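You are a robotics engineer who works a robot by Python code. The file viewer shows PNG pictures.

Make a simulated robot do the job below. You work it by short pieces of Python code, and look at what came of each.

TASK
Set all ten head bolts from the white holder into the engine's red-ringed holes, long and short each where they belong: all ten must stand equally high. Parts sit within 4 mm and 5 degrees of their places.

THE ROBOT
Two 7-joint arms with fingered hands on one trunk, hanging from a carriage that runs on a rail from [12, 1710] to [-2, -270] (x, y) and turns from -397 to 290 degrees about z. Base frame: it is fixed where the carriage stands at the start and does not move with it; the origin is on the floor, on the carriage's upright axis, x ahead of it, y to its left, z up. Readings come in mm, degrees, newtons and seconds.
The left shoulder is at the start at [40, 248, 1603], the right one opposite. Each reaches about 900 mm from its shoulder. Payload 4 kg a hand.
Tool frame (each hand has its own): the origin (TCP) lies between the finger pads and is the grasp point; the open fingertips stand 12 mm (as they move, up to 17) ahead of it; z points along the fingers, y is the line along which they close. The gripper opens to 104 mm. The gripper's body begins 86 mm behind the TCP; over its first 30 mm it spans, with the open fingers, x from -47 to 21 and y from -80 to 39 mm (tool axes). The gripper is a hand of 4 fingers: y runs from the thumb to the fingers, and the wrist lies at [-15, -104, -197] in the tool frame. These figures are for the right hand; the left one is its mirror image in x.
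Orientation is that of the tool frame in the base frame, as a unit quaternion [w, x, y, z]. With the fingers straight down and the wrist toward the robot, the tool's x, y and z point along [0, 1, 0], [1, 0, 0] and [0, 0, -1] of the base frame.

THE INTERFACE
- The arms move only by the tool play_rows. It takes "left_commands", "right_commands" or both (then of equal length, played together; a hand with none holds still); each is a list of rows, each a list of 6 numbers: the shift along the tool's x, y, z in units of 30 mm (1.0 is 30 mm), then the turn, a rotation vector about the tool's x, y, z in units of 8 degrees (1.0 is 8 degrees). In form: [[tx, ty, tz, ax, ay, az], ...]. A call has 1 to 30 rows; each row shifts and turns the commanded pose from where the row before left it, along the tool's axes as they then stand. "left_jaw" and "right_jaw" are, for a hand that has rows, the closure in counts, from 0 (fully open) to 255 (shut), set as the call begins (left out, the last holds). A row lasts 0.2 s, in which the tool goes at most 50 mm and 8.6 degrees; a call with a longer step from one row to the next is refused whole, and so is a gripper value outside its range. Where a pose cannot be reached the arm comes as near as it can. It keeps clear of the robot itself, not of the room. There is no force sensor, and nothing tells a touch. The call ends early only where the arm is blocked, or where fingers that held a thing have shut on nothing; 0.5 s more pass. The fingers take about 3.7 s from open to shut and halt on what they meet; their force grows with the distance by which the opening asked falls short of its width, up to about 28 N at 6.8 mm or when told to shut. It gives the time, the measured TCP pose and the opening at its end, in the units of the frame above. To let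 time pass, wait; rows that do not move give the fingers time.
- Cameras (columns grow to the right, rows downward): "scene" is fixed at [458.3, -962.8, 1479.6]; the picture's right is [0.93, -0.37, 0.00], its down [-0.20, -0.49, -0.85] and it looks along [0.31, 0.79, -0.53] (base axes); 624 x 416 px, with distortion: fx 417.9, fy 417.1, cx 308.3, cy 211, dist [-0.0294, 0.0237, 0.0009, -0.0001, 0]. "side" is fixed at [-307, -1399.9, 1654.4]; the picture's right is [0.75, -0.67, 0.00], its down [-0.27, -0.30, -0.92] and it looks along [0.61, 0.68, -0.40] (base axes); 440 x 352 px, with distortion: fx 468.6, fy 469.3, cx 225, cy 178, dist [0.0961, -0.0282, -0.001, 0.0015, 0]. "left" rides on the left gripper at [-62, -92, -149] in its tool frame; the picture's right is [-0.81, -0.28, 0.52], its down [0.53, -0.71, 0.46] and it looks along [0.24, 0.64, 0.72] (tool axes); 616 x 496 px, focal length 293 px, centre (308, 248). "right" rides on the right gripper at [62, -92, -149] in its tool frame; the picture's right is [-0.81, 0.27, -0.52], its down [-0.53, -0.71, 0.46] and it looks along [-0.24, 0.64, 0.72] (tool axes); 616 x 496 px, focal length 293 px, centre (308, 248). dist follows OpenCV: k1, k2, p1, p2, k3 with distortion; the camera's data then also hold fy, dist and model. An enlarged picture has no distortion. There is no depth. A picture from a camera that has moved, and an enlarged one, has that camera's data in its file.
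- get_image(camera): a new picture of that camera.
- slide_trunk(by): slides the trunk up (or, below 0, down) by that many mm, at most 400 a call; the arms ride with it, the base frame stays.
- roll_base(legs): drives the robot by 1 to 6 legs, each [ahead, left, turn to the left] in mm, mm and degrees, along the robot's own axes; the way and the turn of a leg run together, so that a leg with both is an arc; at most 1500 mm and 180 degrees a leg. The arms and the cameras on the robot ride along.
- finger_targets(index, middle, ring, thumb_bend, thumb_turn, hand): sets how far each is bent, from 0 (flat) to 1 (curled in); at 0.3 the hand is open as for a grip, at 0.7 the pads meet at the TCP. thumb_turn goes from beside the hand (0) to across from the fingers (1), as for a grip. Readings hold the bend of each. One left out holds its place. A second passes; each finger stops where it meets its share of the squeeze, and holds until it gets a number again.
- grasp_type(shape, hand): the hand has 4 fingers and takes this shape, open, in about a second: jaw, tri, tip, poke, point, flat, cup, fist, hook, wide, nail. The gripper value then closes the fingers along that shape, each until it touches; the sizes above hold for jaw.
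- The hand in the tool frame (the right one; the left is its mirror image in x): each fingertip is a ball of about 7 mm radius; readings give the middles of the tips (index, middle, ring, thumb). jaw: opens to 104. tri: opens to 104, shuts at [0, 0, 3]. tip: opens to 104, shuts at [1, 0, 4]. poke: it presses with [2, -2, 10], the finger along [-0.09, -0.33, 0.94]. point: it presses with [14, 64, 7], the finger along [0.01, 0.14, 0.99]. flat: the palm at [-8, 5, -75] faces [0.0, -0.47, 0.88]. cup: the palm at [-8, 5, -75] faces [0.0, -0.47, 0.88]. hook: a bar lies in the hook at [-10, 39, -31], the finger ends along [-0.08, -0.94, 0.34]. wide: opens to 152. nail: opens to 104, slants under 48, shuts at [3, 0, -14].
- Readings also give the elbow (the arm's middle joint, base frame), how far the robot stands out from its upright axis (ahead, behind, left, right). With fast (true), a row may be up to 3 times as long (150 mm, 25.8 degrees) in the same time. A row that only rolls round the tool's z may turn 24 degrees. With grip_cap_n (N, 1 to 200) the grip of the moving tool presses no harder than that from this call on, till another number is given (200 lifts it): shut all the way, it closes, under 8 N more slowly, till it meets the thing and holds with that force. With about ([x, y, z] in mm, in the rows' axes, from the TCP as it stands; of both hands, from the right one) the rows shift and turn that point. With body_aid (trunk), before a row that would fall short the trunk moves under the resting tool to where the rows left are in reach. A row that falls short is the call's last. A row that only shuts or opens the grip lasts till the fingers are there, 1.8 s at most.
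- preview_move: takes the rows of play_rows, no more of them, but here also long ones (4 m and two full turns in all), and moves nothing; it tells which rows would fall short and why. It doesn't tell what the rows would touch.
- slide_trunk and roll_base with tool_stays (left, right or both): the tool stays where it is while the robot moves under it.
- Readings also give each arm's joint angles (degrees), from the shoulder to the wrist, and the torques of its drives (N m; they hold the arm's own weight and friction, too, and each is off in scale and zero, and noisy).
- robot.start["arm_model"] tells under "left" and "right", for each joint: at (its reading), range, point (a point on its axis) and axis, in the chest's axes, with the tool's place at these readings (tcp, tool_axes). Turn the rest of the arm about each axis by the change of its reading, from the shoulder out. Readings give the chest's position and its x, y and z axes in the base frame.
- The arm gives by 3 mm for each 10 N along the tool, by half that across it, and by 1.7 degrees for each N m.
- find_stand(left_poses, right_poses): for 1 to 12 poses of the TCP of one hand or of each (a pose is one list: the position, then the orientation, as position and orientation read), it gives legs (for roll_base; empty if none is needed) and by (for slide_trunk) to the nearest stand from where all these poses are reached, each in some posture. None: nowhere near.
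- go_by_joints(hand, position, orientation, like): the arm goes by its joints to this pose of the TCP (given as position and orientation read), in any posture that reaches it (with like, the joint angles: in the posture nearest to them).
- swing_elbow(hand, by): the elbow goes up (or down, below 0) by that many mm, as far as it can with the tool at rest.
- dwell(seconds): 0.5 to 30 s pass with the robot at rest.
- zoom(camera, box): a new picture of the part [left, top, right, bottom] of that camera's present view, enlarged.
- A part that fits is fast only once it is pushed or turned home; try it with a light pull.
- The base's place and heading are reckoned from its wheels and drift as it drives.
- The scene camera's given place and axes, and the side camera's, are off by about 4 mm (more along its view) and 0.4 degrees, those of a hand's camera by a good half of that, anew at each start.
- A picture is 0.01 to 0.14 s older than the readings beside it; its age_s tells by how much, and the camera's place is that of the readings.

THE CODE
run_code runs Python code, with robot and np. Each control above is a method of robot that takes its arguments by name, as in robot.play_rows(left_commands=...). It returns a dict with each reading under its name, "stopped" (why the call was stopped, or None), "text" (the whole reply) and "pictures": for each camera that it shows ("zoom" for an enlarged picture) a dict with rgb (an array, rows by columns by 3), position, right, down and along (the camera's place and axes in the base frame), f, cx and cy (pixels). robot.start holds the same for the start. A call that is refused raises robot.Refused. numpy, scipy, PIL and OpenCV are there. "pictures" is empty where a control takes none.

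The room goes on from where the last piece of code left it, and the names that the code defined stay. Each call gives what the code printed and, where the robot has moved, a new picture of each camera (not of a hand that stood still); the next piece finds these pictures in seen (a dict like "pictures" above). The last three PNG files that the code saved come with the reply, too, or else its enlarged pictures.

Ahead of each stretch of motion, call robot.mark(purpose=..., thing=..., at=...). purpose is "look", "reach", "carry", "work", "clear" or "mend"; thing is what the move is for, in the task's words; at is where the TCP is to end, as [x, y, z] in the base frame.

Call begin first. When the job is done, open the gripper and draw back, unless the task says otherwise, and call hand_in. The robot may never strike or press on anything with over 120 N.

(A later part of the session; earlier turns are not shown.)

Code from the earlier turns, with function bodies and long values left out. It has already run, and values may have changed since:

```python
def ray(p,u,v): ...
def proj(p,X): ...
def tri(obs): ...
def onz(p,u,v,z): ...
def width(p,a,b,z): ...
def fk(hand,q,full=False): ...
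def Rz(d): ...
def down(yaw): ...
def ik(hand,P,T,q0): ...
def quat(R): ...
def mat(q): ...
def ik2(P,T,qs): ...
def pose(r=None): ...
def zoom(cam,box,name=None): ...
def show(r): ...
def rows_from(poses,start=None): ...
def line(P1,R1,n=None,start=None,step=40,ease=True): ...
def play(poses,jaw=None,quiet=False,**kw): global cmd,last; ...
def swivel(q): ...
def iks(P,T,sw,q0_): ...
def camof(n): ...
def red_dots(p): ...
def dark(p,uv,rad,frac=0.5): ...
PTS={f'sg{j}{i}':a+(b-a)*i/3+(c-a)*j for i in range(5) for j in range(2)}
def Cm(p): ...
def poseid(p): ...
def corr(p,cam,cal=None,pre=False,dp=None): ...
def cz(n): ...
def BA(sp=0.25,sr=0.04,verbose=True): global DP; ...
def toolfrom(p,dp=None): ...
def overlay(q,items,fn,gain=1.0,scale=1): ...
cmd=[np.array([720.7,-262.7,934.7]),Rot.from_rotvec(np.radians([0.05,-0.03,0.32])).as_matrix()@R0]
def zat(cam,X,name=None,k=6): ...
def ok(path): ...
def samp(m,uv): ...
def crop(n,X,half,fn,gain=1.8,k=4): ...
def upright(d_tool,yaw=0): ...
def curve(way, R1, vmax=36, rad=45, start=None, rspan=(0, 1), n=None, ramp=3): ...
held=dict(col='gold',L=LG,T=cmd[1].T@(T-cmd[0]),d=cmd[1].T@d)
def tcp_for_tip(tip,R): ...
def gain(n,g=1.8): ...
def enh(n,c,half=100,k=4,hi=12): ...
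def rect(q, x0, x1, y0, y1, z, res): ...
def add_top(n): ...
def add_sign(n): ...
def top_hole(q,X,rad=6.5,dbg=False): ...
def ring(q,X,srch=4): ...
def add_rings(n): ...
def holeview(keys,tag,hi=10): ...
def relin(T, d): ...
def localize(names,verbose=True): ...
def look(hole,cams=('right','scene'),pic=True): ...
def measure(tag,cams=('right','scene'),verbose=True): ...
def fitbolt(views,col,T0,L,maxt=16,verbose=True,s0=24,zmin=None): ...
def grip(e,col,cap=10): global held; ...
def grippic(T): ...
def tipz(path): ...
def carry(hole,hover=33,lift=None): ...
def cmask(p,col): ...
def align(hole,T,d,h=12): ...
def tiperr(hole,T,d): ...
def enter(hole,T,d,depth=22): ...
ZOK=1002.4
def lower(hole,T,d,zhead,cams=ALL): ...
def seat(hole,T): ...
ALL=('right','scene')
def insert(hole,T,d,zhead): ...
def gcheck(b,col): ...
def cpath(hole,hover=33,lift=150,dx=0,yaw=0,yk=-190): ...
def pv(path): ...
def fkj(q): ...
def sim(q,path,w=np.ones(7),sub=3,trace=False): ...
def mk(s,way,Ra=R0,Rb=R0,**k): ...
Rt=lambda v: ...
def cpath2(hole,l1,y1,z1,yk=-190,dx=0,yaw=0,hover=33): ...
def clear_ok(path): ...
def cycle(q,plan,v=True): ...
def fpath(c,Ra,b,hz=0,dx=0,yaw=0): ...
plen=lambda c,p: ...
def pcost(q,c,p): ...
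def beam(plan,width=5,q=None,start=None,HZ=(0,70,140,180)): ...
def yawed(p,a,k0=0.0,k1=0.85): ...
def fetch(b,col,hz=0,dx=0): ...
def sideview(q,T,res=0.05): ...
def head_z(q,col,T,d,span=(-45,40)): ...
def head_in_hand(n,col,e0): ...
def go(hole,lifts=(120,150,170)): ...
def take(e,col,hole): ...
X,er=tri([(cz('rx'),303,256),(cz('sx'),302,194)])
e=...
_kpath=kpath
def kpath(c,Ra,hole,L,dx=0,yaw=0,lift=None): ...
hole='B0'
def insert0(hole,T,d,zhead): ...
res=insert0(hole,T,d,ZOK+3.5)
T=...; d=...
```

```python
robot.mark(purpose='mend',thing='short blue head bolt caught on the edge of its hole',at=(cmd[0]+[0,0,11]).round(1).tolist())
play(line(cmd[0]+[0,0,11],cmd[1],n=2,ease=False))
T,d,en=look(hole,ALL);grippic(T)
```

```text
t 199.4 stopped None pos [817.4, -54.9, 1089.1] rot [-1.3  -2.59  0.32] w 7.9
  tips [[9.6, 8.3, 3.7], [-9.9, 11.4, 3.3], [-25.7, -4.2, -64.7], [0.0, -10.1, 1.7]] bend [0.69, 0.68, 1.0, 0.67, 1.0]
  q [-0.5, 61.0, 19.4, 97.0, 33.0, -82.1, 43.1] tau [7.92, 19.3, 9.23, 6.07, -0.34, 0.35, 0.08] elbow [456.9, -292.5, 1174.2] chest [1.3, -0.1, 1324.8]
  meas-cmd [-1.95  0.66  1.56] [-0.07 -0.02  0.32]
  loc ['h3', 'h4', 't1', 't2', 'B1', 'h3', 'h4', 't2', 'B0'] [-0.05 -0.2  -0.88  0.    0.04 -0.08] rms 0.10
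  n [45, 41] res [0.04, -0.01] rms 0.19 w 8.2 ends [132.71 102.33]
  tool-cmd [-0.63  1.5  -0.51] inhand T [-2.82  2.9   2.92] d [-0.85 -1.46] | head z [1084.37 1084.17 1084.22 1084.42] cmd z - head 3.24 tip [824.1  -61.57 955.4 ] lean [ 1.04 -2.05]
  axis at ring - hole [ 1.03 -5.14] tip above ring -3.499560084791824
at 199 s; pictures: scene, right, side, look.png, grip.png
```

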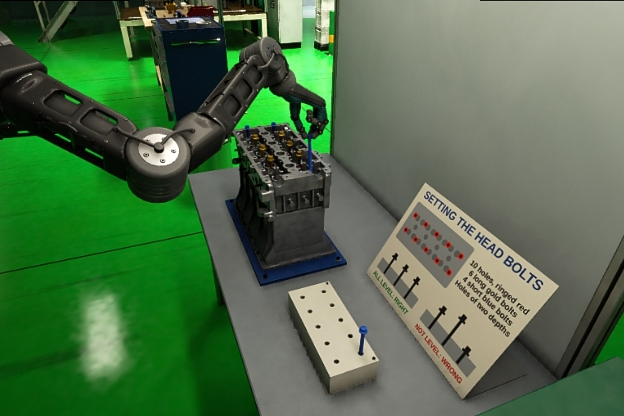

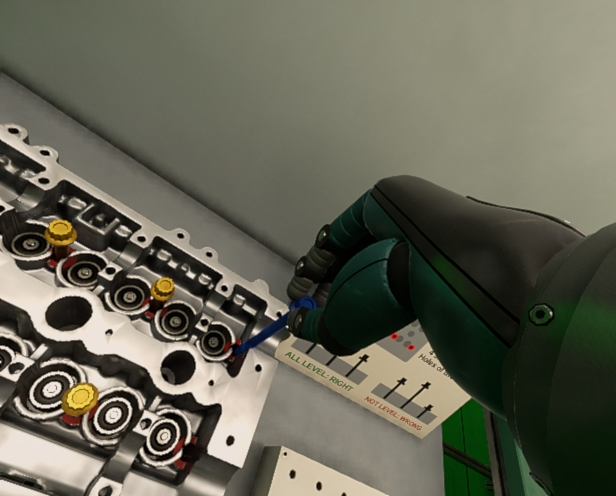

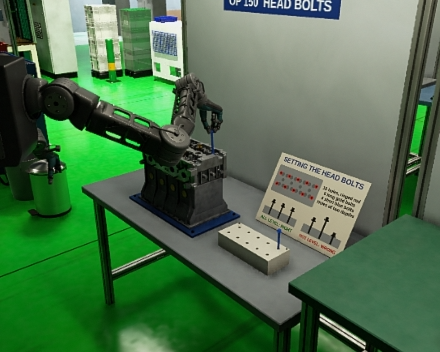

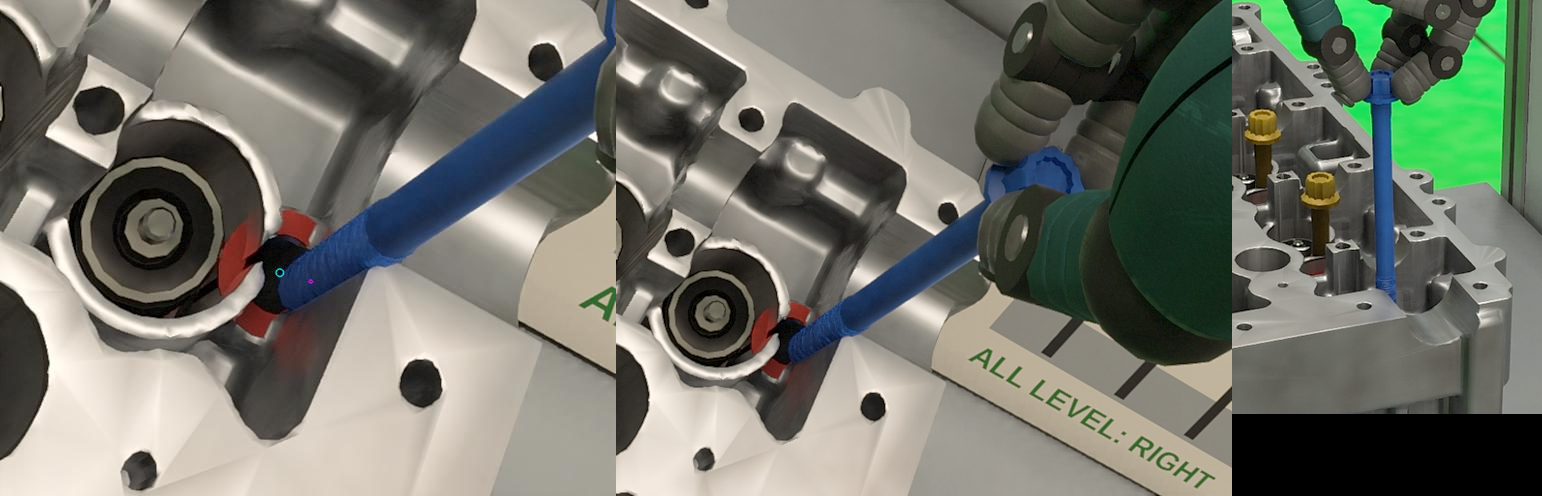

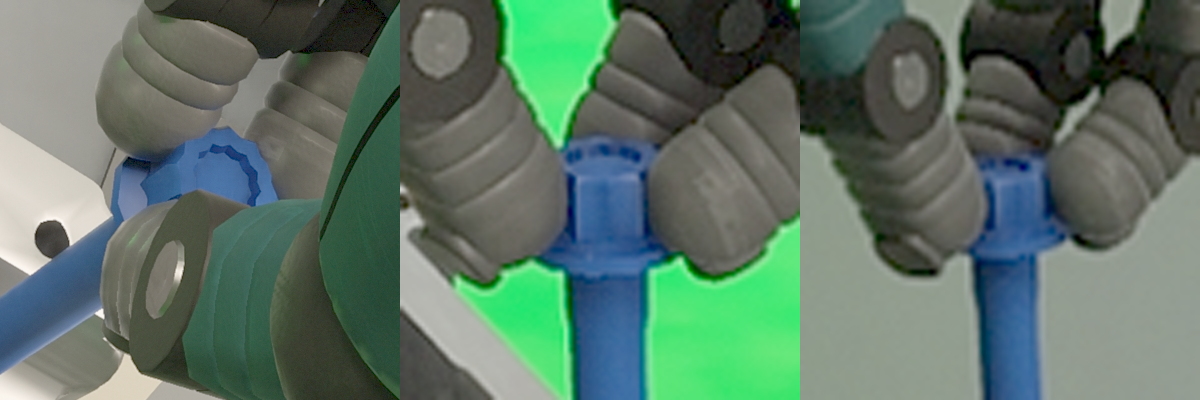

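```python
def finish0(hole,T,d,zhead,h0=-3):
    H=PTS[hole]
    for i in range(4):
        h=T[2]+held['L']*d[2]-H[2];er=tiperr(hole,T,d);lean=np.degrees(np.linalg.norm(d[:2]))
        print('ERR',er,'at h %.0f lean %.1f'%(h,lean))
        if not fitbolt.good: print('bad fit');return None
        if h<8 and np.linalg.norm(er)<1.9 and lean<1.5: break
        if i==3: print('not aligned');return None
        relin(T,d);Ru=upright(held['d'])
        if h>25: path=[(tcp_for_tip(H+[0,0.5,30],Ru),Ru),(tcp_for_tip(H+[0,0.5,18],Ru),Ru),(tcp_for_tip(H+[0,0.3,7],Ru),Ru),(tcp_for_tip(H+[0,0,2],Ru),Ru)]
        else: path=line(tcp_for_tip(H+[0,0,h0],Ru),Ru,n=3)
        if not ok(path): return None
        play(path);T,d,en=look(hole,ALL)
    relin(T,d);R1=cmd[1];e_=np.r_[er*0.3,0]
    robot.mark(purpose='carry',thing='short blue head bolt to a red-ringed hole',at=(H+[-3,1,49]).round(1).tolist())
    play([(tcp_for_tip(H+e_+[0,0,z],R1),R1) for z in (h-3,-10,-17)]);T,d,en=look(hole,ALL)
    X=T+d*(H[2]-T[2])/d[2];h=T[2]+held['L']*d[2]-H[2]
    if not fitbolt.good or h>-13.5 or np.linalg.norm((X-H)[:2])>2.8: print('NOT IN');return None
    return lower(hole,T,d,zhead,ALL)
res=finish0(hole,T,d,ZOK+3.5)
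if res:
    T,d,en=res
    if abs(T[2]-ZOK-3.5)<2.5: hz=seat(hole,T)
```

```text
ERR [ 1.1  -5.27] at h -3 lean 2.3
t 200.3 stopped None pos [817.3, -55.1, 1087.4] rot [ 0.49 -1.62  0.16] w 7.9
  tips [[9.6, 8.3, 3.7], [-9.9, 11.4, 3.3], [-25.7, -4.2, -64.7], [0.0, -10.1, 1.7]] bend [0.69, 0.68, 1.0, 0.67, 1.0]
  q [-0.2, 60.4, 20.4, 96.2, 34.5, -81.8, 42.4] tau [7.79, 18.45, 9.82, 6.65, -0.3, 0.39, 0.08] elbow [455.0, -292.5, 1175.0] chest [-0.8, 1.2, 1323.5]
  meas-cmd [-3.36 -0.06 -0.83] [-0.33 -0.1   0.16]
  loc ['h3', 't1', 't2', 'B1', 'h3', 't2', 'B0'] [ 1.8  -0.23  0.19 -0.03 -0.1   0.03] rms 0.06
  n [41, 39] res [0.01, -0.0] rms 0.11 w 8.2 ends [133.   102.31]
  tool-cmd [-0.62  0.97 -0.92] inhand T [-2.27  2.78  2.53] d [-1.79 -1.59] | head z [1084.77 1084.68 1084.88 1085.07] cmd z - head 3.38 tip [823.   -59.14 955.88] lean [ 0.05 -1.26]
  axis at ring - hole [-0.   -2.77] tip above ring -3.01980498462774
ERR [ 0.   -2.84] at h -3 lean 1.3
t 201.1 stopped None pos [818.7, -54.5, 1088.4] rot [ 1.78 -1.46  0.16] w 5.7
  tips [[9.5, 7.6, 3.8], [-9.9, 11.4, 3.3], [-25.7, -4.2, -64.7], [-0.6, -10.1, 3.0]] bend [0.69, 0.68, 1.0, 0.68, 1.0]
  q [-0.5, 59.9, 21.4, 96.2, 35.1, -81.5, 42.2] tau [7.34, 18.74, 9.55, 7.39, -0.43, 0.51, 0.21] elbow [453.1, -286.2, 1174.4] chest [-0.8, 1.2, 1323.5]
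  meas-cmd [-2.06  0.61  0.09] [-0.3   0.02  0.16]
  loc ['h3', 't1', 't2', 'B1', 'h3', 't2', 'B0'] [ 0.93 -1.53 -0.13 -0.07 -0.05 -0.02] rms 0.07
  n [43, 41] res [-0.0, -0.01] rms 0.12 w 8.3 ends [133.77 102.34]
  tool-cmd [-0.55  1.48  0.14] inhand T [-2.58  2.77  3.23] d [-3.66 -0.69] | head z [1085.17 1085.12 1085.17 1085.37] cmd z - head 3.1 tip [824.64 -60.29 956.29] lean [ 0.7  -1.86]
  axis at ring - hole [ 1.61 -3.9 ] tip above ring -2.6145175110042373
ERR [ 1.64 -3.99] at h -3 lean 2.0
t 202.0 stopped None pos [819.4, -55.7, 1088.5] rot [ 3.73 -0.81  0.08] w 5.6
  tips [[9.5, 7.6, 3.8], [-9.9, 11.4, 3.3], [-25.7, -4.2, -64.7], [-0.6, -10.1, 3.0]] bend [0.69, 0.68, 1.0, 0.68, 1.0]
  q [-0.7, 59.1, 22.8, 95.7, 36.3, -81.1, 41.6] tau [8.06, 18.82, 9.0, 7.73, -0.36, 0.43, 0.19] elbow [453.9, -291.7, 1168.8] chest [-0.6, 1.2, 1323.5]
  meas-cmd [-1.33 -0.3   0.44] [-0.21 -0.03  0.08]
  loc ['h3', 't1', 't2', 'B1', 'h3', 't2', 'B0'] [ 1.11  0.16 -0.21  0.01 -0.05  0.03] rms 0.06
  n [32, 39] res [-0.0, -0.0] rms 0.08 w 8.2 ends [130.41 102.22]
  tool-cmd [-0.49  0.87  0.01] inhand T [-2.45  2.96  3.11] d [-3.71 -0.39] | head z [1084.88 1084.65 1084.95 1084.93] cmd z - head 3.21 tip [824.09 -56.65 955.86] lean [0.38 0.06]
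  axis at ring - hole [ 1.07 -0.35] tip above ring -3.0419401491921008
ERR [ 1.09 -0.35] at h -3 lean 0.4
t 203.1 stopped None pos [818.0, -55.8, 1075.6] rot [ 3.73 -0.81  0.08] w 6.5
  tips [[9.5, 7.6, 3.8], [-9.0, 11.1, 3.0], [-25.7, -4.2, -64.7], [-0.6, -10.1, 3.0]] bend [0.69, 0.68, 1.0, 0.68, 1.0]
  q [-1.6, 58.0, 22.7, 95.5, 35.4, -79.8, 41.6] tau [7.06, 18.36, 9.5, 7.8, -0.34, 0.49, 0.19] elbow [448.0, -292.3, 1163.2] chest [-0.6, 1.2, 1323.5]
  meas-cmd [-1.97 -0.64  1.5 ] [-0.21 -0.03  0.08]
  loc ['h3', 't1', 't2', 'B1', 'h3', 'B0'] [ 0.5   1.34 -0.47  0.07 -0.02  0.02] rms 0.07
  n [31, 40] res [0.0, -0.0] rms 0.09 w 8.2 ends [116.9  102.18]
  tool-cmd [-0.56  0.44  0.36] inhand T [-2.37  3.02  3.47] d [-3.79 -0.41] | head z [1070.64 1070.77 1070.97 1071.19] cmd z - head 3.22 tip [823.15 -57.03 941.89] lean [ 0.3  -0.07]
  axis at ring - hole [ 0.07 -0.7 ] tip above ring -17.01051556492132
t 204.8 stopped None pos [818.3, -53.6, 1008.6] rot [ 3.65 -0.73  0.08] w 7.0
  tips [[9.1, 8.6, 4.3], [-9.0, 11.1, 3.0], [-25.7, -4.2, -64.7], [-0.6, -10.1, 3.0]] bend [0.69, 0.68, 1.0, 0.68, 1.0]
  q [-3.8, 53.5, 19.9, 92.8, 31.1, -72.8, 42.1] tau [7.12, 18.31, 8.84, 8.51, -0.26, 0.52, 0.22] elbow [430.6, -283.8, 1140.9] chest [-0.7, 1.2, 1323.5]
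  meas-cmd [-1.82  1.12 -0.52] [-0.29  0.05  0.08]
  loc ['t1', 't2', 'B1', 't2'] [ 1.69 -0.7   1.2  -0.04 -0.08 -0.01] rms 0.06
Traceback (most recent call last):
  File "code32", line 32, in look
    T,d,en,P,R=measure(t,cams)
               ~~~~~~~^^^^^^^^
  File "code34", line 20, in measure
    T,d,en=fitbolt([cz(n) for n in ns],held['col'],P+R@np.array([-1.5,2.2,TZ]),held['L'])
           ~~~~~~~^^^^^^^^^^^^^^^^^^^^^^^^^^^^^^^^^^^^^^^^^^^^^^^^^^^^^^^^^^^^^^^^^^^^^^^
  File "code37", line 27, in fitbolt
    r=least_squares(f,np.zeros(4),loss='soft_l1',f_scale=0.15);x=r.x
  File "code37", line 25, in f
    nn=np.cross(d_,Y-O);nn/=np.linalg.norm(nn,axis=1)[:,None]
ValueError: incompatible dimensions for cross product
(dimension must be 2 or 3)
at 205 s; pictures: scene, right, side, look.png
```

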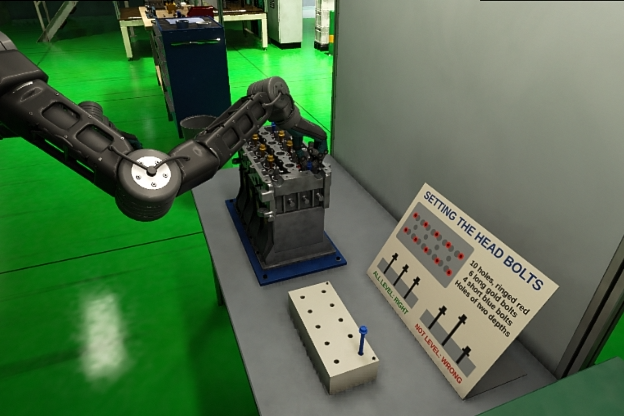

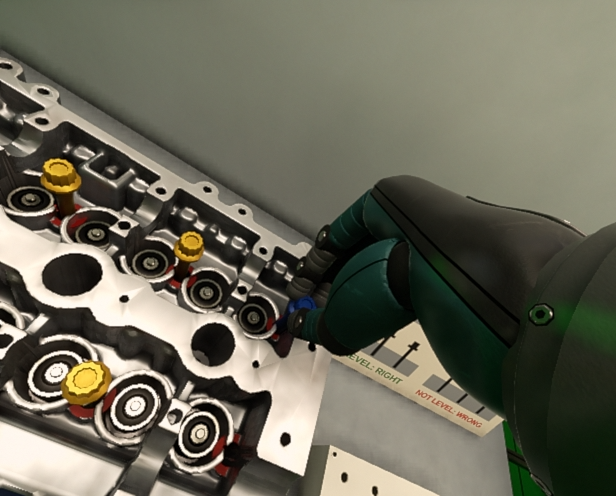

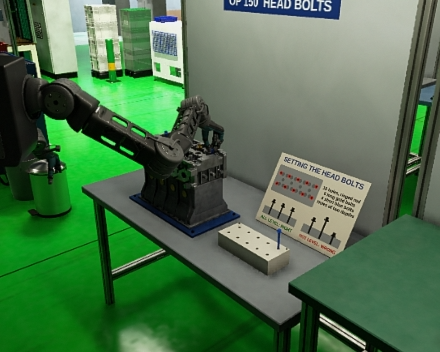

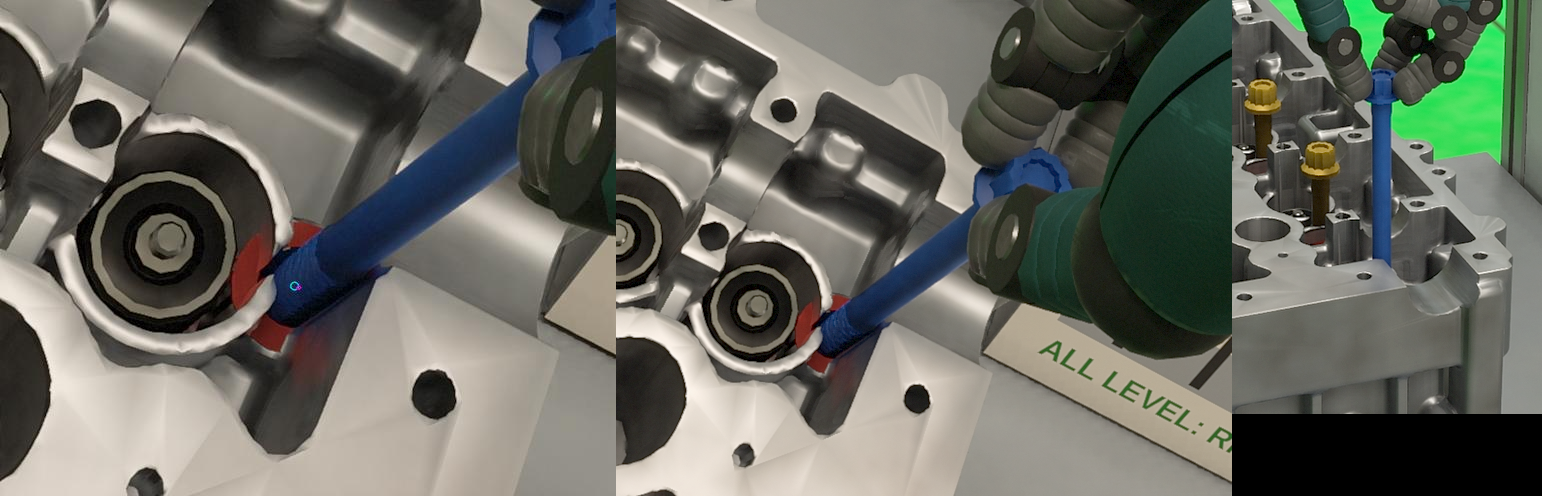

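```python
hz=seat(hole,PTS[hole]+[0,0,47])
```

```text
t 206.1 stopped None pos [818.7, -53.1, 1011.0] rot [ 3.4  -0.81  0.16] w 24.1
  tips [[8.7, 19.1, 3.7], [-8.6, 18.6, 4.0], [-25.1, -7.0, -55.9], [-0.5, -19.1, 3.2]] bend [0.61, 0.61, 0.96, 0.61, 1.0]
  q [-3.8, 53.5, 20.0, 92.8, 31.2, -72.8, 42.1] tau [6.72, 18.25, 8.75, 7.94, -0.25, 0.4, 0.13] elbow [430.6, -283.8, 1140.9] chest [-0.6, 1.2, 1323.5]
  meas-cmd [-1.42  1.62  1.88] [-0.53 -0.04  0.16]
SEATED head z [1003.11 1002.93 1001.88 1002.01]
at 206 s; pictures: scene, right, side, seat.png
```

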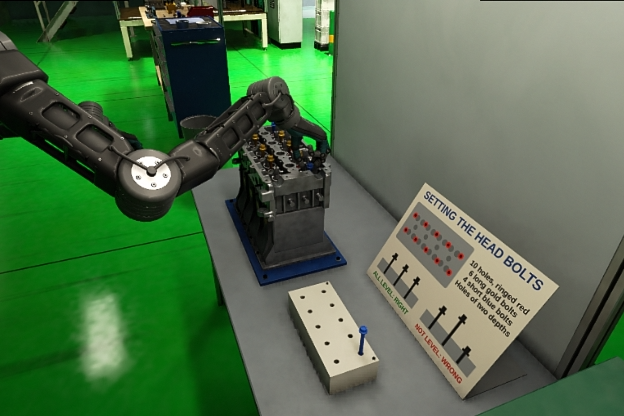

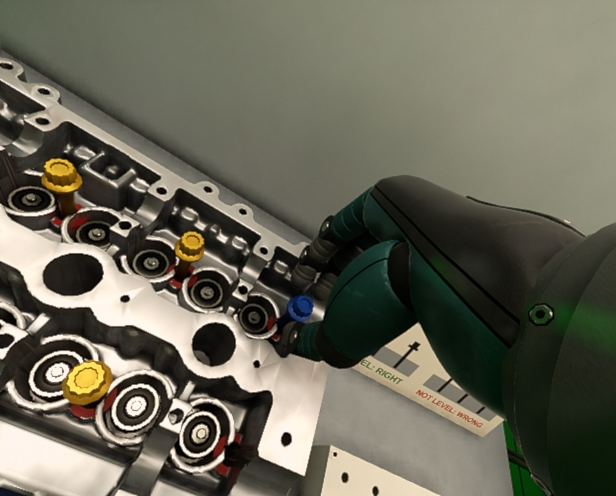

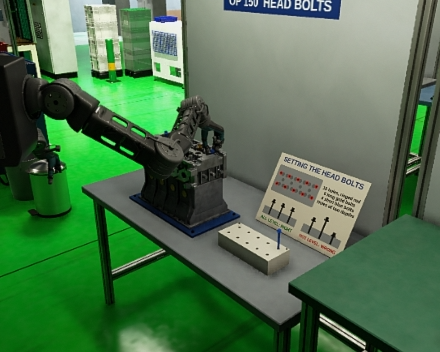

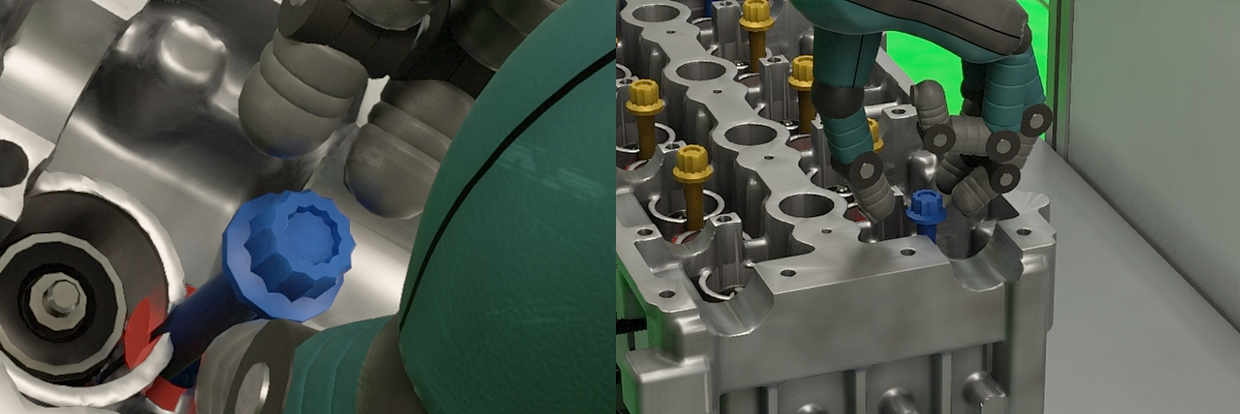

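```python
B=beam([('F4','A0')],width=4)
for x in B[:3]: print(round(x[0]),x[3])
e=fetch('F4','blue',*B[0][3][0][2:4])
```

```text
1274 [('F4', 'A0', 0, 0, 0, 47, 35, 77, 25)]
1349 [('F4', 'A0', 70, 0, 0, 39, 32, 64, 21)]
1447 [('F4', 'A0', 140, 50, 0, 31, 29, 50, 16)]
predicted [-23.  44.  61.  48.  59. -46. -30.] 47 35 first rows [[0.0, 0.0, 10.0], [-0.0, -3.0, 35.0], [-4.0, -40.0, 41.0]]
t 209.6 stopped None pos [771.6, -466.1, 835.3] rot [0.16 0.   0.16] w 24.2
  tips [[8.7, 19.1, 3.7], [-8.6, 18.6, 4.0], [-25.0, -7.4, -54.9], [-0.5, -19.1, 3.2]] bend [0.61, 0.61, 0.95, 0.61, 1.0]
  q [-23.3, 43.2, 61.3, 48.5, 58.8, -46.4, -29.5] tau [-0.76, 21.59, 5.27, 9.22, 0.32, 0.45, 0.11] elbow [353.4, -338.0, 1115.9] chest [-0.2, 1.0, 1323.7]
  meas-cmd [-2.62  0.57 -0.9 ] [0.16 0.   0.16]
  swivel 46.672754211978386
  n [50, 50] res [-0.0, -0.0] rms 0.03 w 7.5 ends [95.95 99.67]
  tool-cmd [-1.65  0.74 -0.69] bolt-tool [ 4.02 -0.94 -2.11] bolt-map [ 0.36 -0.39  0.  ]
  head in hand [ 4.32 -1.21 -1.55] rms 0.68 prior [ 4.41 -0.87 -2.03]
at 210 s; pictures: scene, right, side, look.png
```

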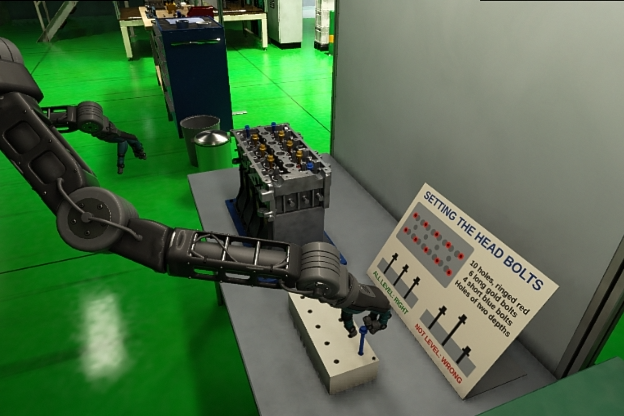

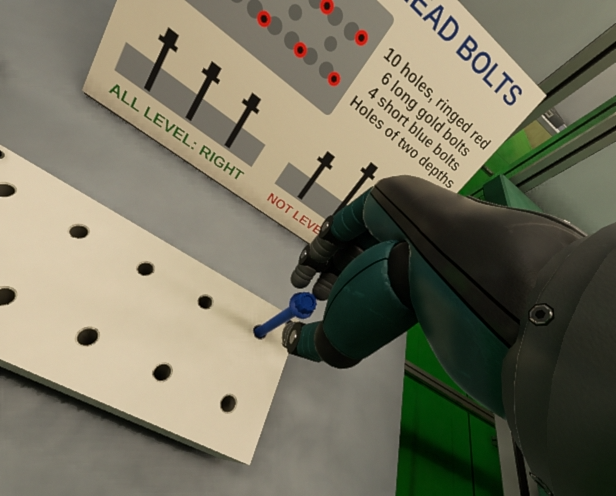

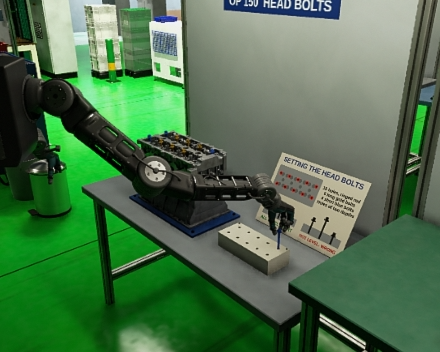

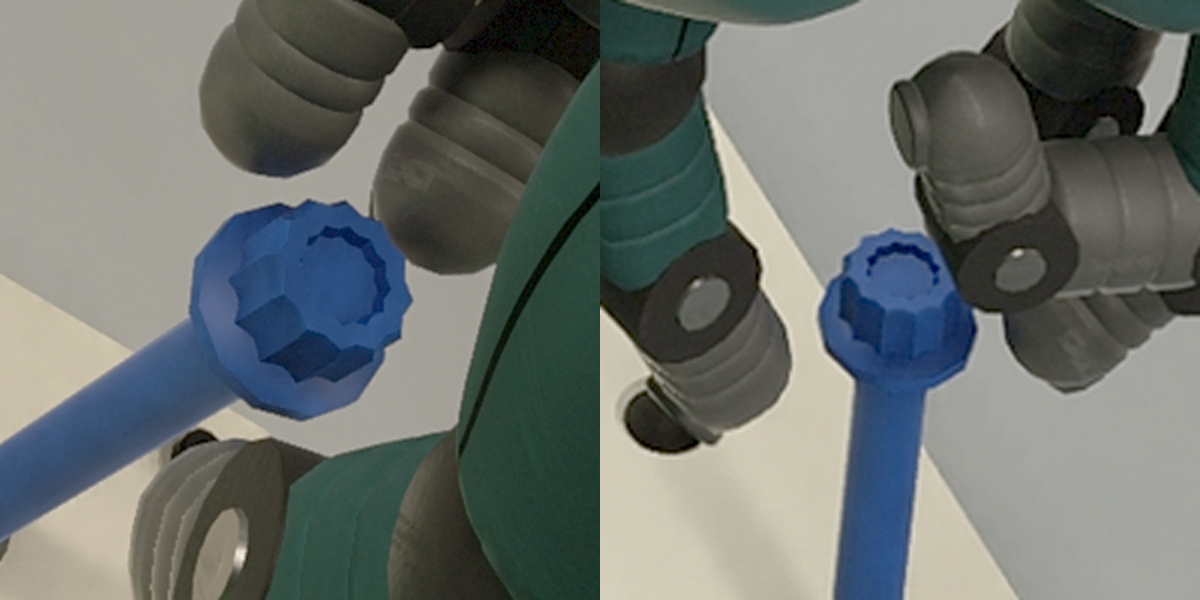

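```python
hole='A0'
WANT=np.array([3.2,-0.8,-1.9])
res=take(e,'blue',hole)
if res: T,d,en=res
```

```text
t 211.3 stopped None pos [773.6, -467.3, 837.1] rot [ 0.16 -0.16  0.16] w 6.3
  tips [[9.2, 9.0, 4.5], [-7.9, 10.6, 3.4], [-24.8, -7.3, -61.6], [0.0, -10.6, 3.6]] bend [0.68, 0.67, 0.99, 0.67, 1.0]
  q [-23.3, 43.4, 61.4, 48.5, 58.8, -46.4, -29.5] tau [-1.91, 18.63, 4.82, 8.19, 0.1, 0.22, 0.11] elbow [356.2, -342.0, 1116.9] chest [0.1, 0.9, 1323.7]
  meas-cmd [-1.52 -0.3   0.62] [ 0.16 -0.16  0.16]
  n [39, 50] res [-0.0, -0.0] rms 0.03 w 7.5 ends [96.06 99.49]
  tool-cmd [-1.48  0.91  0.65] inhand T [-3.22  2.51  2.5 ] d [1.08 0.12] | head z [] cmd z - head 1.85 tip [ 776.48 -466.5   705.66] lean [0.15 1.24]
  clearance to holder bolts 1000000000, tip over engine 1026
carry 0 120 margin 24 [-32.  65.  29. 112.  34. -73.  63.]
t 215.5 stopped None pos [735.9, -53.0, 1125.6] rot [ 0.08 -1.38  0.16] w 3.0
  tips [[8.6, 7.3, 5.8], [-9.3, 10.5, 4.6], [-24.9, -4.0, -65.2], [0.0, -10.3, 3.3]] bend [0.68, 0.66, 1.0, 0.68, 1.0]
  q [-30.3, 68.8, 42.1, 115.2, 44.3, -86.0, 57.0] tau [5.41, 15.02, 9.97, 3.35, -0.54, 0.34, 0.16] elbow [434.9, -353.2, 1229.8] chest [-0.0, 0.8, 1323.9]
  meas-cmd [-1.94  1.72 -0.71] [0.08 0.32 0.16]
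  swivel 69.31940176713255
  loc ['h1', 'h3', 't2', 't7', 'A0', 't10', 't7', 'A0'] [ 0.13 -0.8  -0.97 -0.01  0.04 -0.05] rms 0.06
  n [41, 36] res [-0.03, 0.0] rms 0.15 w 8.1 ends [134.35 131.69]
  tool-cmd [-0.89  1.53 -0.77] inhand T [-3.11  2.43  8.98] d [ 0.74 -2.72] | head z [1116.62 1120.66 1120.7 ] cmd z - head 9.69 tip [736.6  -54.5  987.66] lean [-1.33  0.79]
  axis at ring - hole [-4.95  1.62] tip above ring 28.76287649256585
at 218 s; pictures: scene, right, side, look.png, grip.png
```

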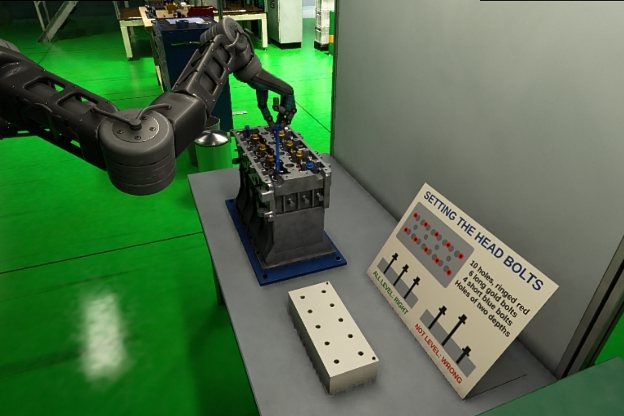

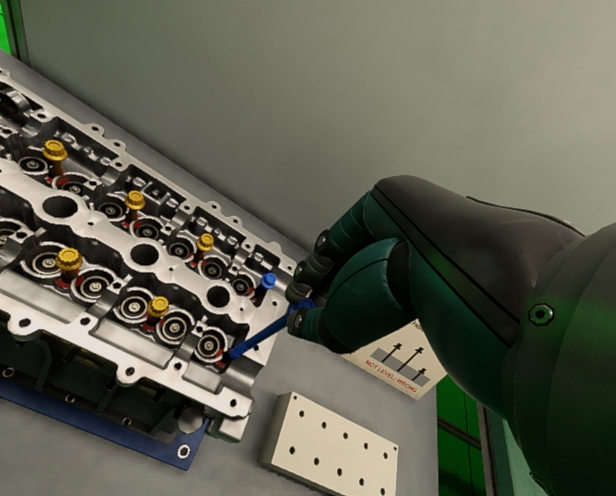

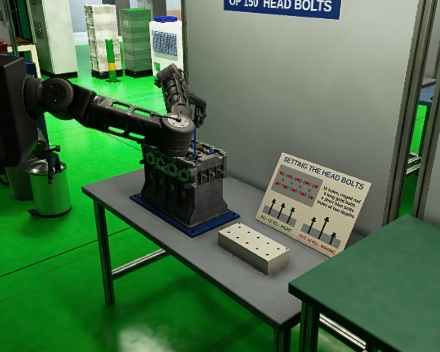

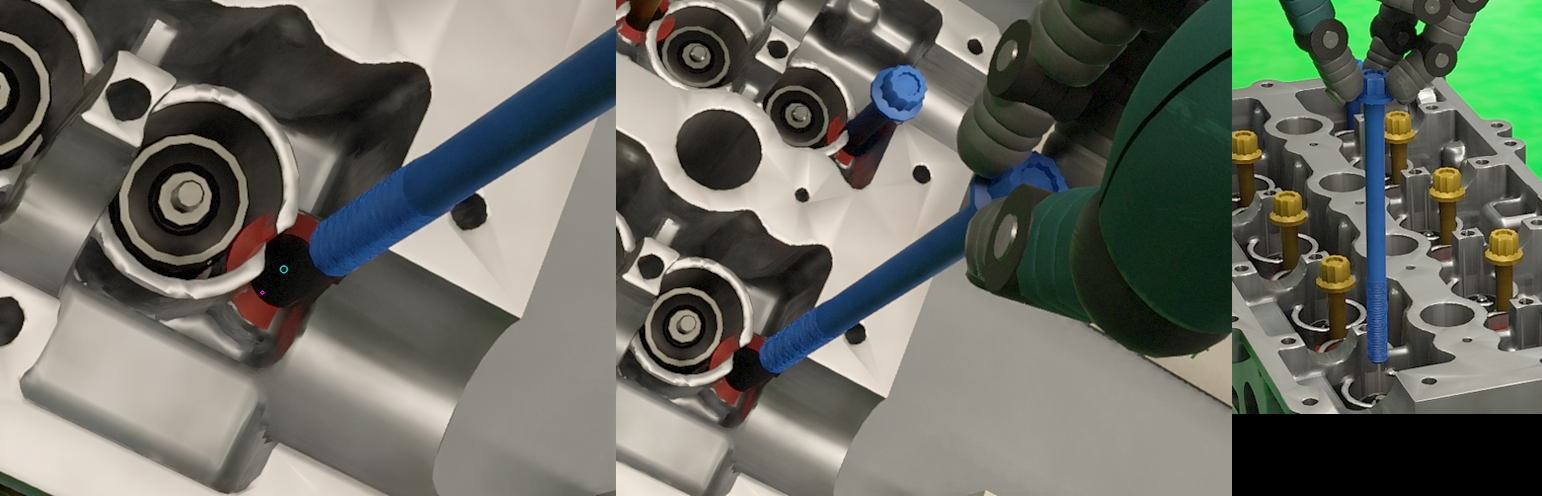

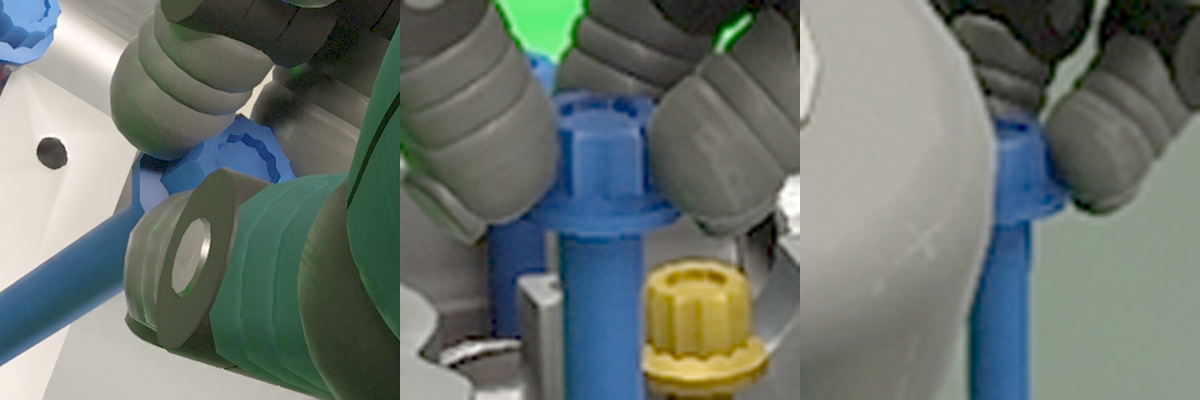

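```python
_hz2=head_z
def head_z(q,col,T,d,span=(-45,40)):
    o=_hz2(q,col,T,d,span)
    return o[o>o.max()-1.4] if len(o) else o
_fit=fitbolt
def fitbolt(views,col,T0,L,**k):
    try: return _fit(views,col,T0,L,**k)
    except ValueError:
        fitbolt.good=False;print('  shank hidden');return T0,np.array([0,0,-1.]),[]
T,d,en=look(hole,pic=False)
res=finish0(hole,T,d,ZOK+3.5)
if res: T,d,en=res
```

```text
loc ['h1', 'h3', 't2', 't7', 'A0', 't10', 't7', 'A0'] [ 0.1  -0.77 -0.96 -0.01  0.03 -0.05] rms 0.07
  n [41, 36] res [-0.03, 0.0] rms 0.15 w 8.1 ends [134.25 131.79]
  tool-cmd [-0.91  1.54 -0.75] inhand T [-3.18  2.65  4.94] d [ 0.75 -2.73] | head z [1120.69 1120.68] cmd z - head 5.62 tip [736.69 -54.55 991.73] lean [-1.34  0.8 ]
  axis at ring - hole [-4.96  1.63] tip above ring 32.83360918054041
ERR [-4.19  1.17] at h 33 lean 1.6
t 219.3 stopped None pos [737.9, -53.1, 1095.5] rot [-0.65 -2.92  0.  ] w 3.7
  tips [[9.1, 6.0, 4.4], [-9.2, 11.4, 3.9], [-24.9, -4.0, -65.2], [-0.1, -11.4, 2.7]] bend [0.7, 0.67, 1.0, 0.68, 1.0]
  q [-31.5, 67.2, 38.6, 115.7, 39.6, -82.4, 59.0] tau [5.23, 15.19, 10.56, 3.79, -0.49, 0.35, 0.15] elbow [429.0, -354.2, 1218.2] chest [-0.2, 0.8, 1323.8]
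  meas-cmd [-0.99  0.92  0.04] [0.15 0.12 0.  ]
  loc ['h1', 'h2', 't7', 'A1', 't10', 'h2', 't7'] [-0.16  1.34 -0.54  0.04  0.06  0.12] rms 0.04
  n [35, 37] res [-0.02, -0.02] rms 0.18 w 8.1 ends [133.23 112.36]
  tool-cmd [-1.02  1.58  0.05] inhand T [-2.85  2.19  4.03] d [ 0.81 -1.13] | head z [1091.69 1091.73 1091.38 1091.69] cmd z - head 3.83 tip [744.33 -54.76 962.69] lean [1.8  0.25]
  axis at ring - hole [3.57 0.98] tip above ring 3.788428014807664
ERR [3.45 0.96] at h 4 lean 1.8
t 220.2 stopped None pos [738.2, -53.5, 1092.2] rot [-1.05 -1.7   0.16] w 3.7
  tips [[9.1, 6.0, 4.4], [-9.2, 11.4, 3.9], [-24.9, -4.0, -65.2], [-0.1, -11.4, 2.7]] bend [0.7, 0.68, 1.0, 0.68, 1.0]
  q [-30.9, 68.3, 37.6, 114.3, 41.2, -82.5, 58.7] tau [4.28, 14.2, 7.84, 2.73, -0.08, 0.05, 0.13] elbow [431.8, -351.4, 1222.6] chest [0.2, 0.8, 1323.9]
  meas-cmd [-1.41  0.89  3.43] [-0.   -0.46  0.17]
  loc ['h1', 'h2', 't7', 't10', 'h2', 't7'] [ 0.36  0.47 -0.06  0.05 -0.02  0.01] rms 0.03
  n [32, 39] res [0.0, 0.0] rms 0.12 w 8.1 ends [133.36 107.4 ]
  tool-cmd [0.17 2.33 2.71] inhand T [-2.82  1.93  3.55] d [ 0.64 -0.46] | head z [1088.15 1087.98 1087.93 1088.05] cmd z - head 0.74 tip [744.17 -55.66 959.05] lean [ 1.05 -0.32]
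  axis at ring - hole [3.3  0.05] tip above ring 0.1503910579984904
ERR [3.29 0.06] at h 0 lean 1.1
t 221.1 stopped None pos [738.8, -53.6, 1091.6] rot [-0.81 -0.81  0.16] w 4.3
  tips [[9.1, 6.0, 4.4], [-9.8, 9.5, 3.2], [-24.9, -4.0, -65.2], [-0.1, -11.4, 2.7]] bend [0.7, 0.68, 1.0, 0.68, 1.0]
  q [-30.7, 68.2, 37.7, 113.8, 42.2, -82.6, 58.2] tau [2.49, 12.4, 5.83, 1.71, 0.25, -0.15, 0.0] elbow [432.8, -350.7, 1220.7] chest [-0.5, -1.6, 1323.1]
  meas-cmd [0.11 1.58 5.91] [-0.08 -0.62  0.17]
  loc ['h1', 'h2', 't7', 'A1', 't10', 'h2', 't7'] [-0.54  0.37 -0.26  0.03  0.06  0.02] rms 0.03
  n [31, 39] res [0.0, 0.01] rms 0.12 w 8.1 ends [133.37 107.21]
  tool-cmd [1.54 3.42 5.62] inhand T [-2.66  1.5   3.43] d [0.08 0.45] | head z [1088.01 1087.98 1087.78 1087.91] cmd z - head -2.24 tip [744.24 -55.59 958.95] lean [ 1.09 -0.5 ]
  axis at ring - hole [3.36 0.13] tip above ring 0.05059678505426746
ERR [3.36 0.13] at h 0 lean 1.2
not aligned
at 221 s; pictures: scene, right, side, look.png
```

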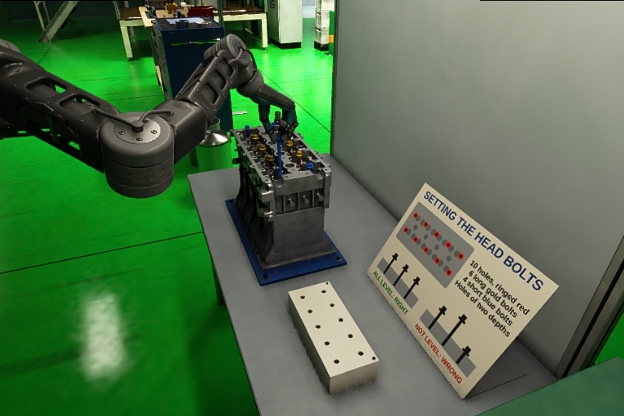

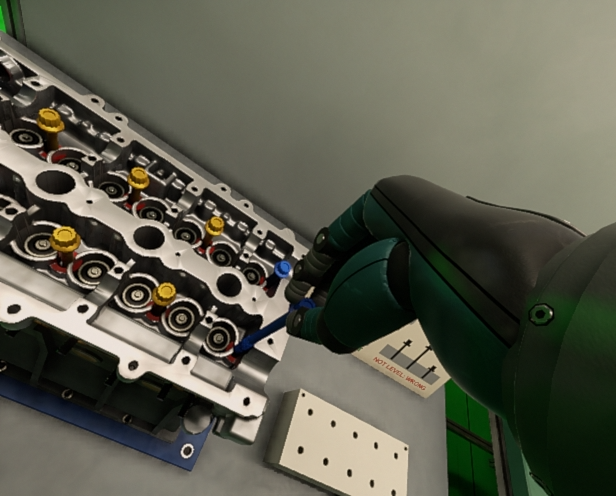

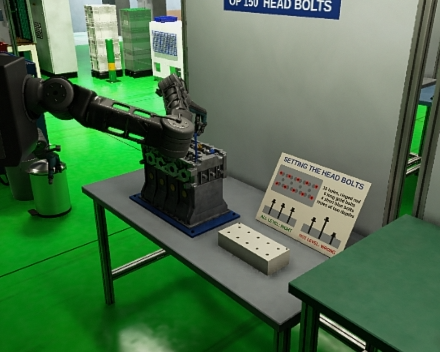

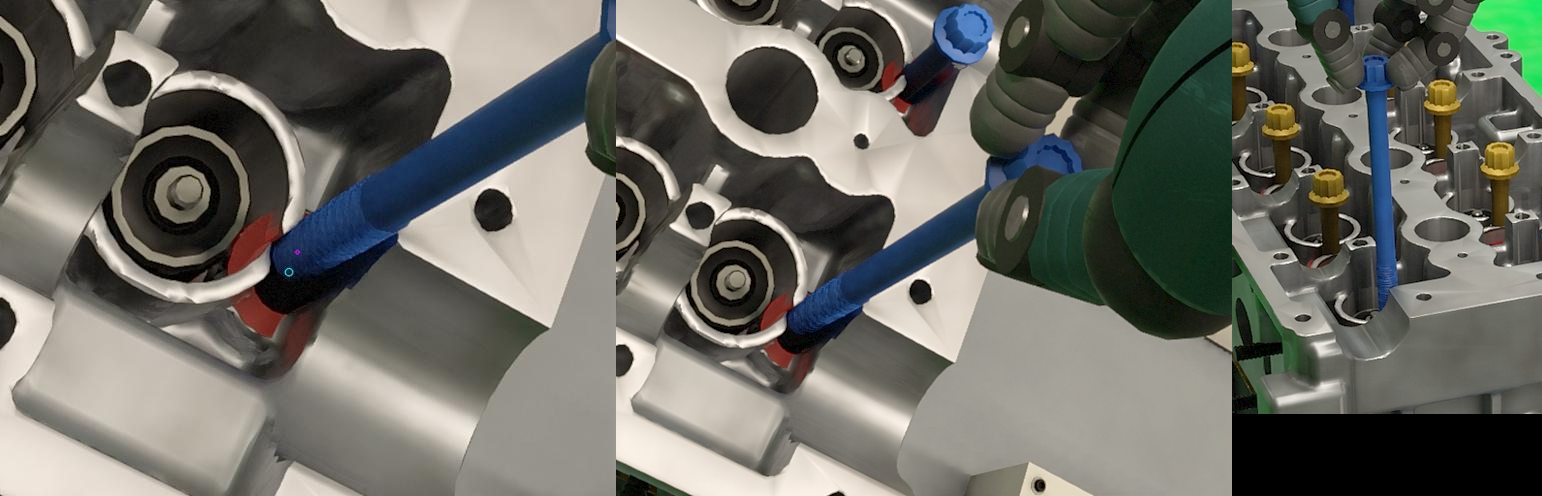

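```python
robot.mark(purpose='mend',thing='short blue head bolt standing on the rim of its hole',at=(cmd[0]+[0,0,12]).round(1).tolist())
play(line(cmd[0]+[0,0,12.5],cmd[1],n=2,ease=False))
T,d,en=look(hole,ALL);grippic(T)
```

```text
t 221.9 stopped None pos [736.8, -55.0, 1098.2] rot [-0.89 -0.24  0.16] w 4.2
  tips [[9.1, 6.0, 4.4], [-9.0, 11.0, 3.4], [-24.9, -4.0, -65.2], [-0.1, -11.4, 2.7]] bend [0.7, 0.68, 1.0, 0.69, 1.0]
  q [-30.1, 68.4, 38.5, 113.9, 43.1, -83.9, 57.5] tau [5.51, 16.27, 10.31, 3.68, -0.41, 0.28, 0.15] elbow [434.2, -348.5, 1225.0] chest [0.2, -0.1, 1324.8]
  meas-cmd [-1.89  0.18  0.01] [-0.16 -0.05  0.16]
  loc ['h1', 't7', 't10', 't7', 'A0'] [ 0.31  0.21 -0.16  0.03 -0.03  0.04] rms 0.05
  n [34, 37] res [-0.03, -0.0] rms 0.17 w 8.1 ends [133.68 114.93]
  tool-cmd [-0.88  1.67 -0.15] inhand T [-3.    2.11  4.1 ] d [0.13 1.15] | head z [1093.94 1093.81 1093.96 1094.24] cmd z - head 4.2 tip [743.11 -58.1  965.03] lean [ 1.41 -0.69]
  axis at ring - hole [ 2.38 -2.45] tip above ring 6.13108724632707
at 222 s; pictures: scene, right, side, look.png, grip.png
```

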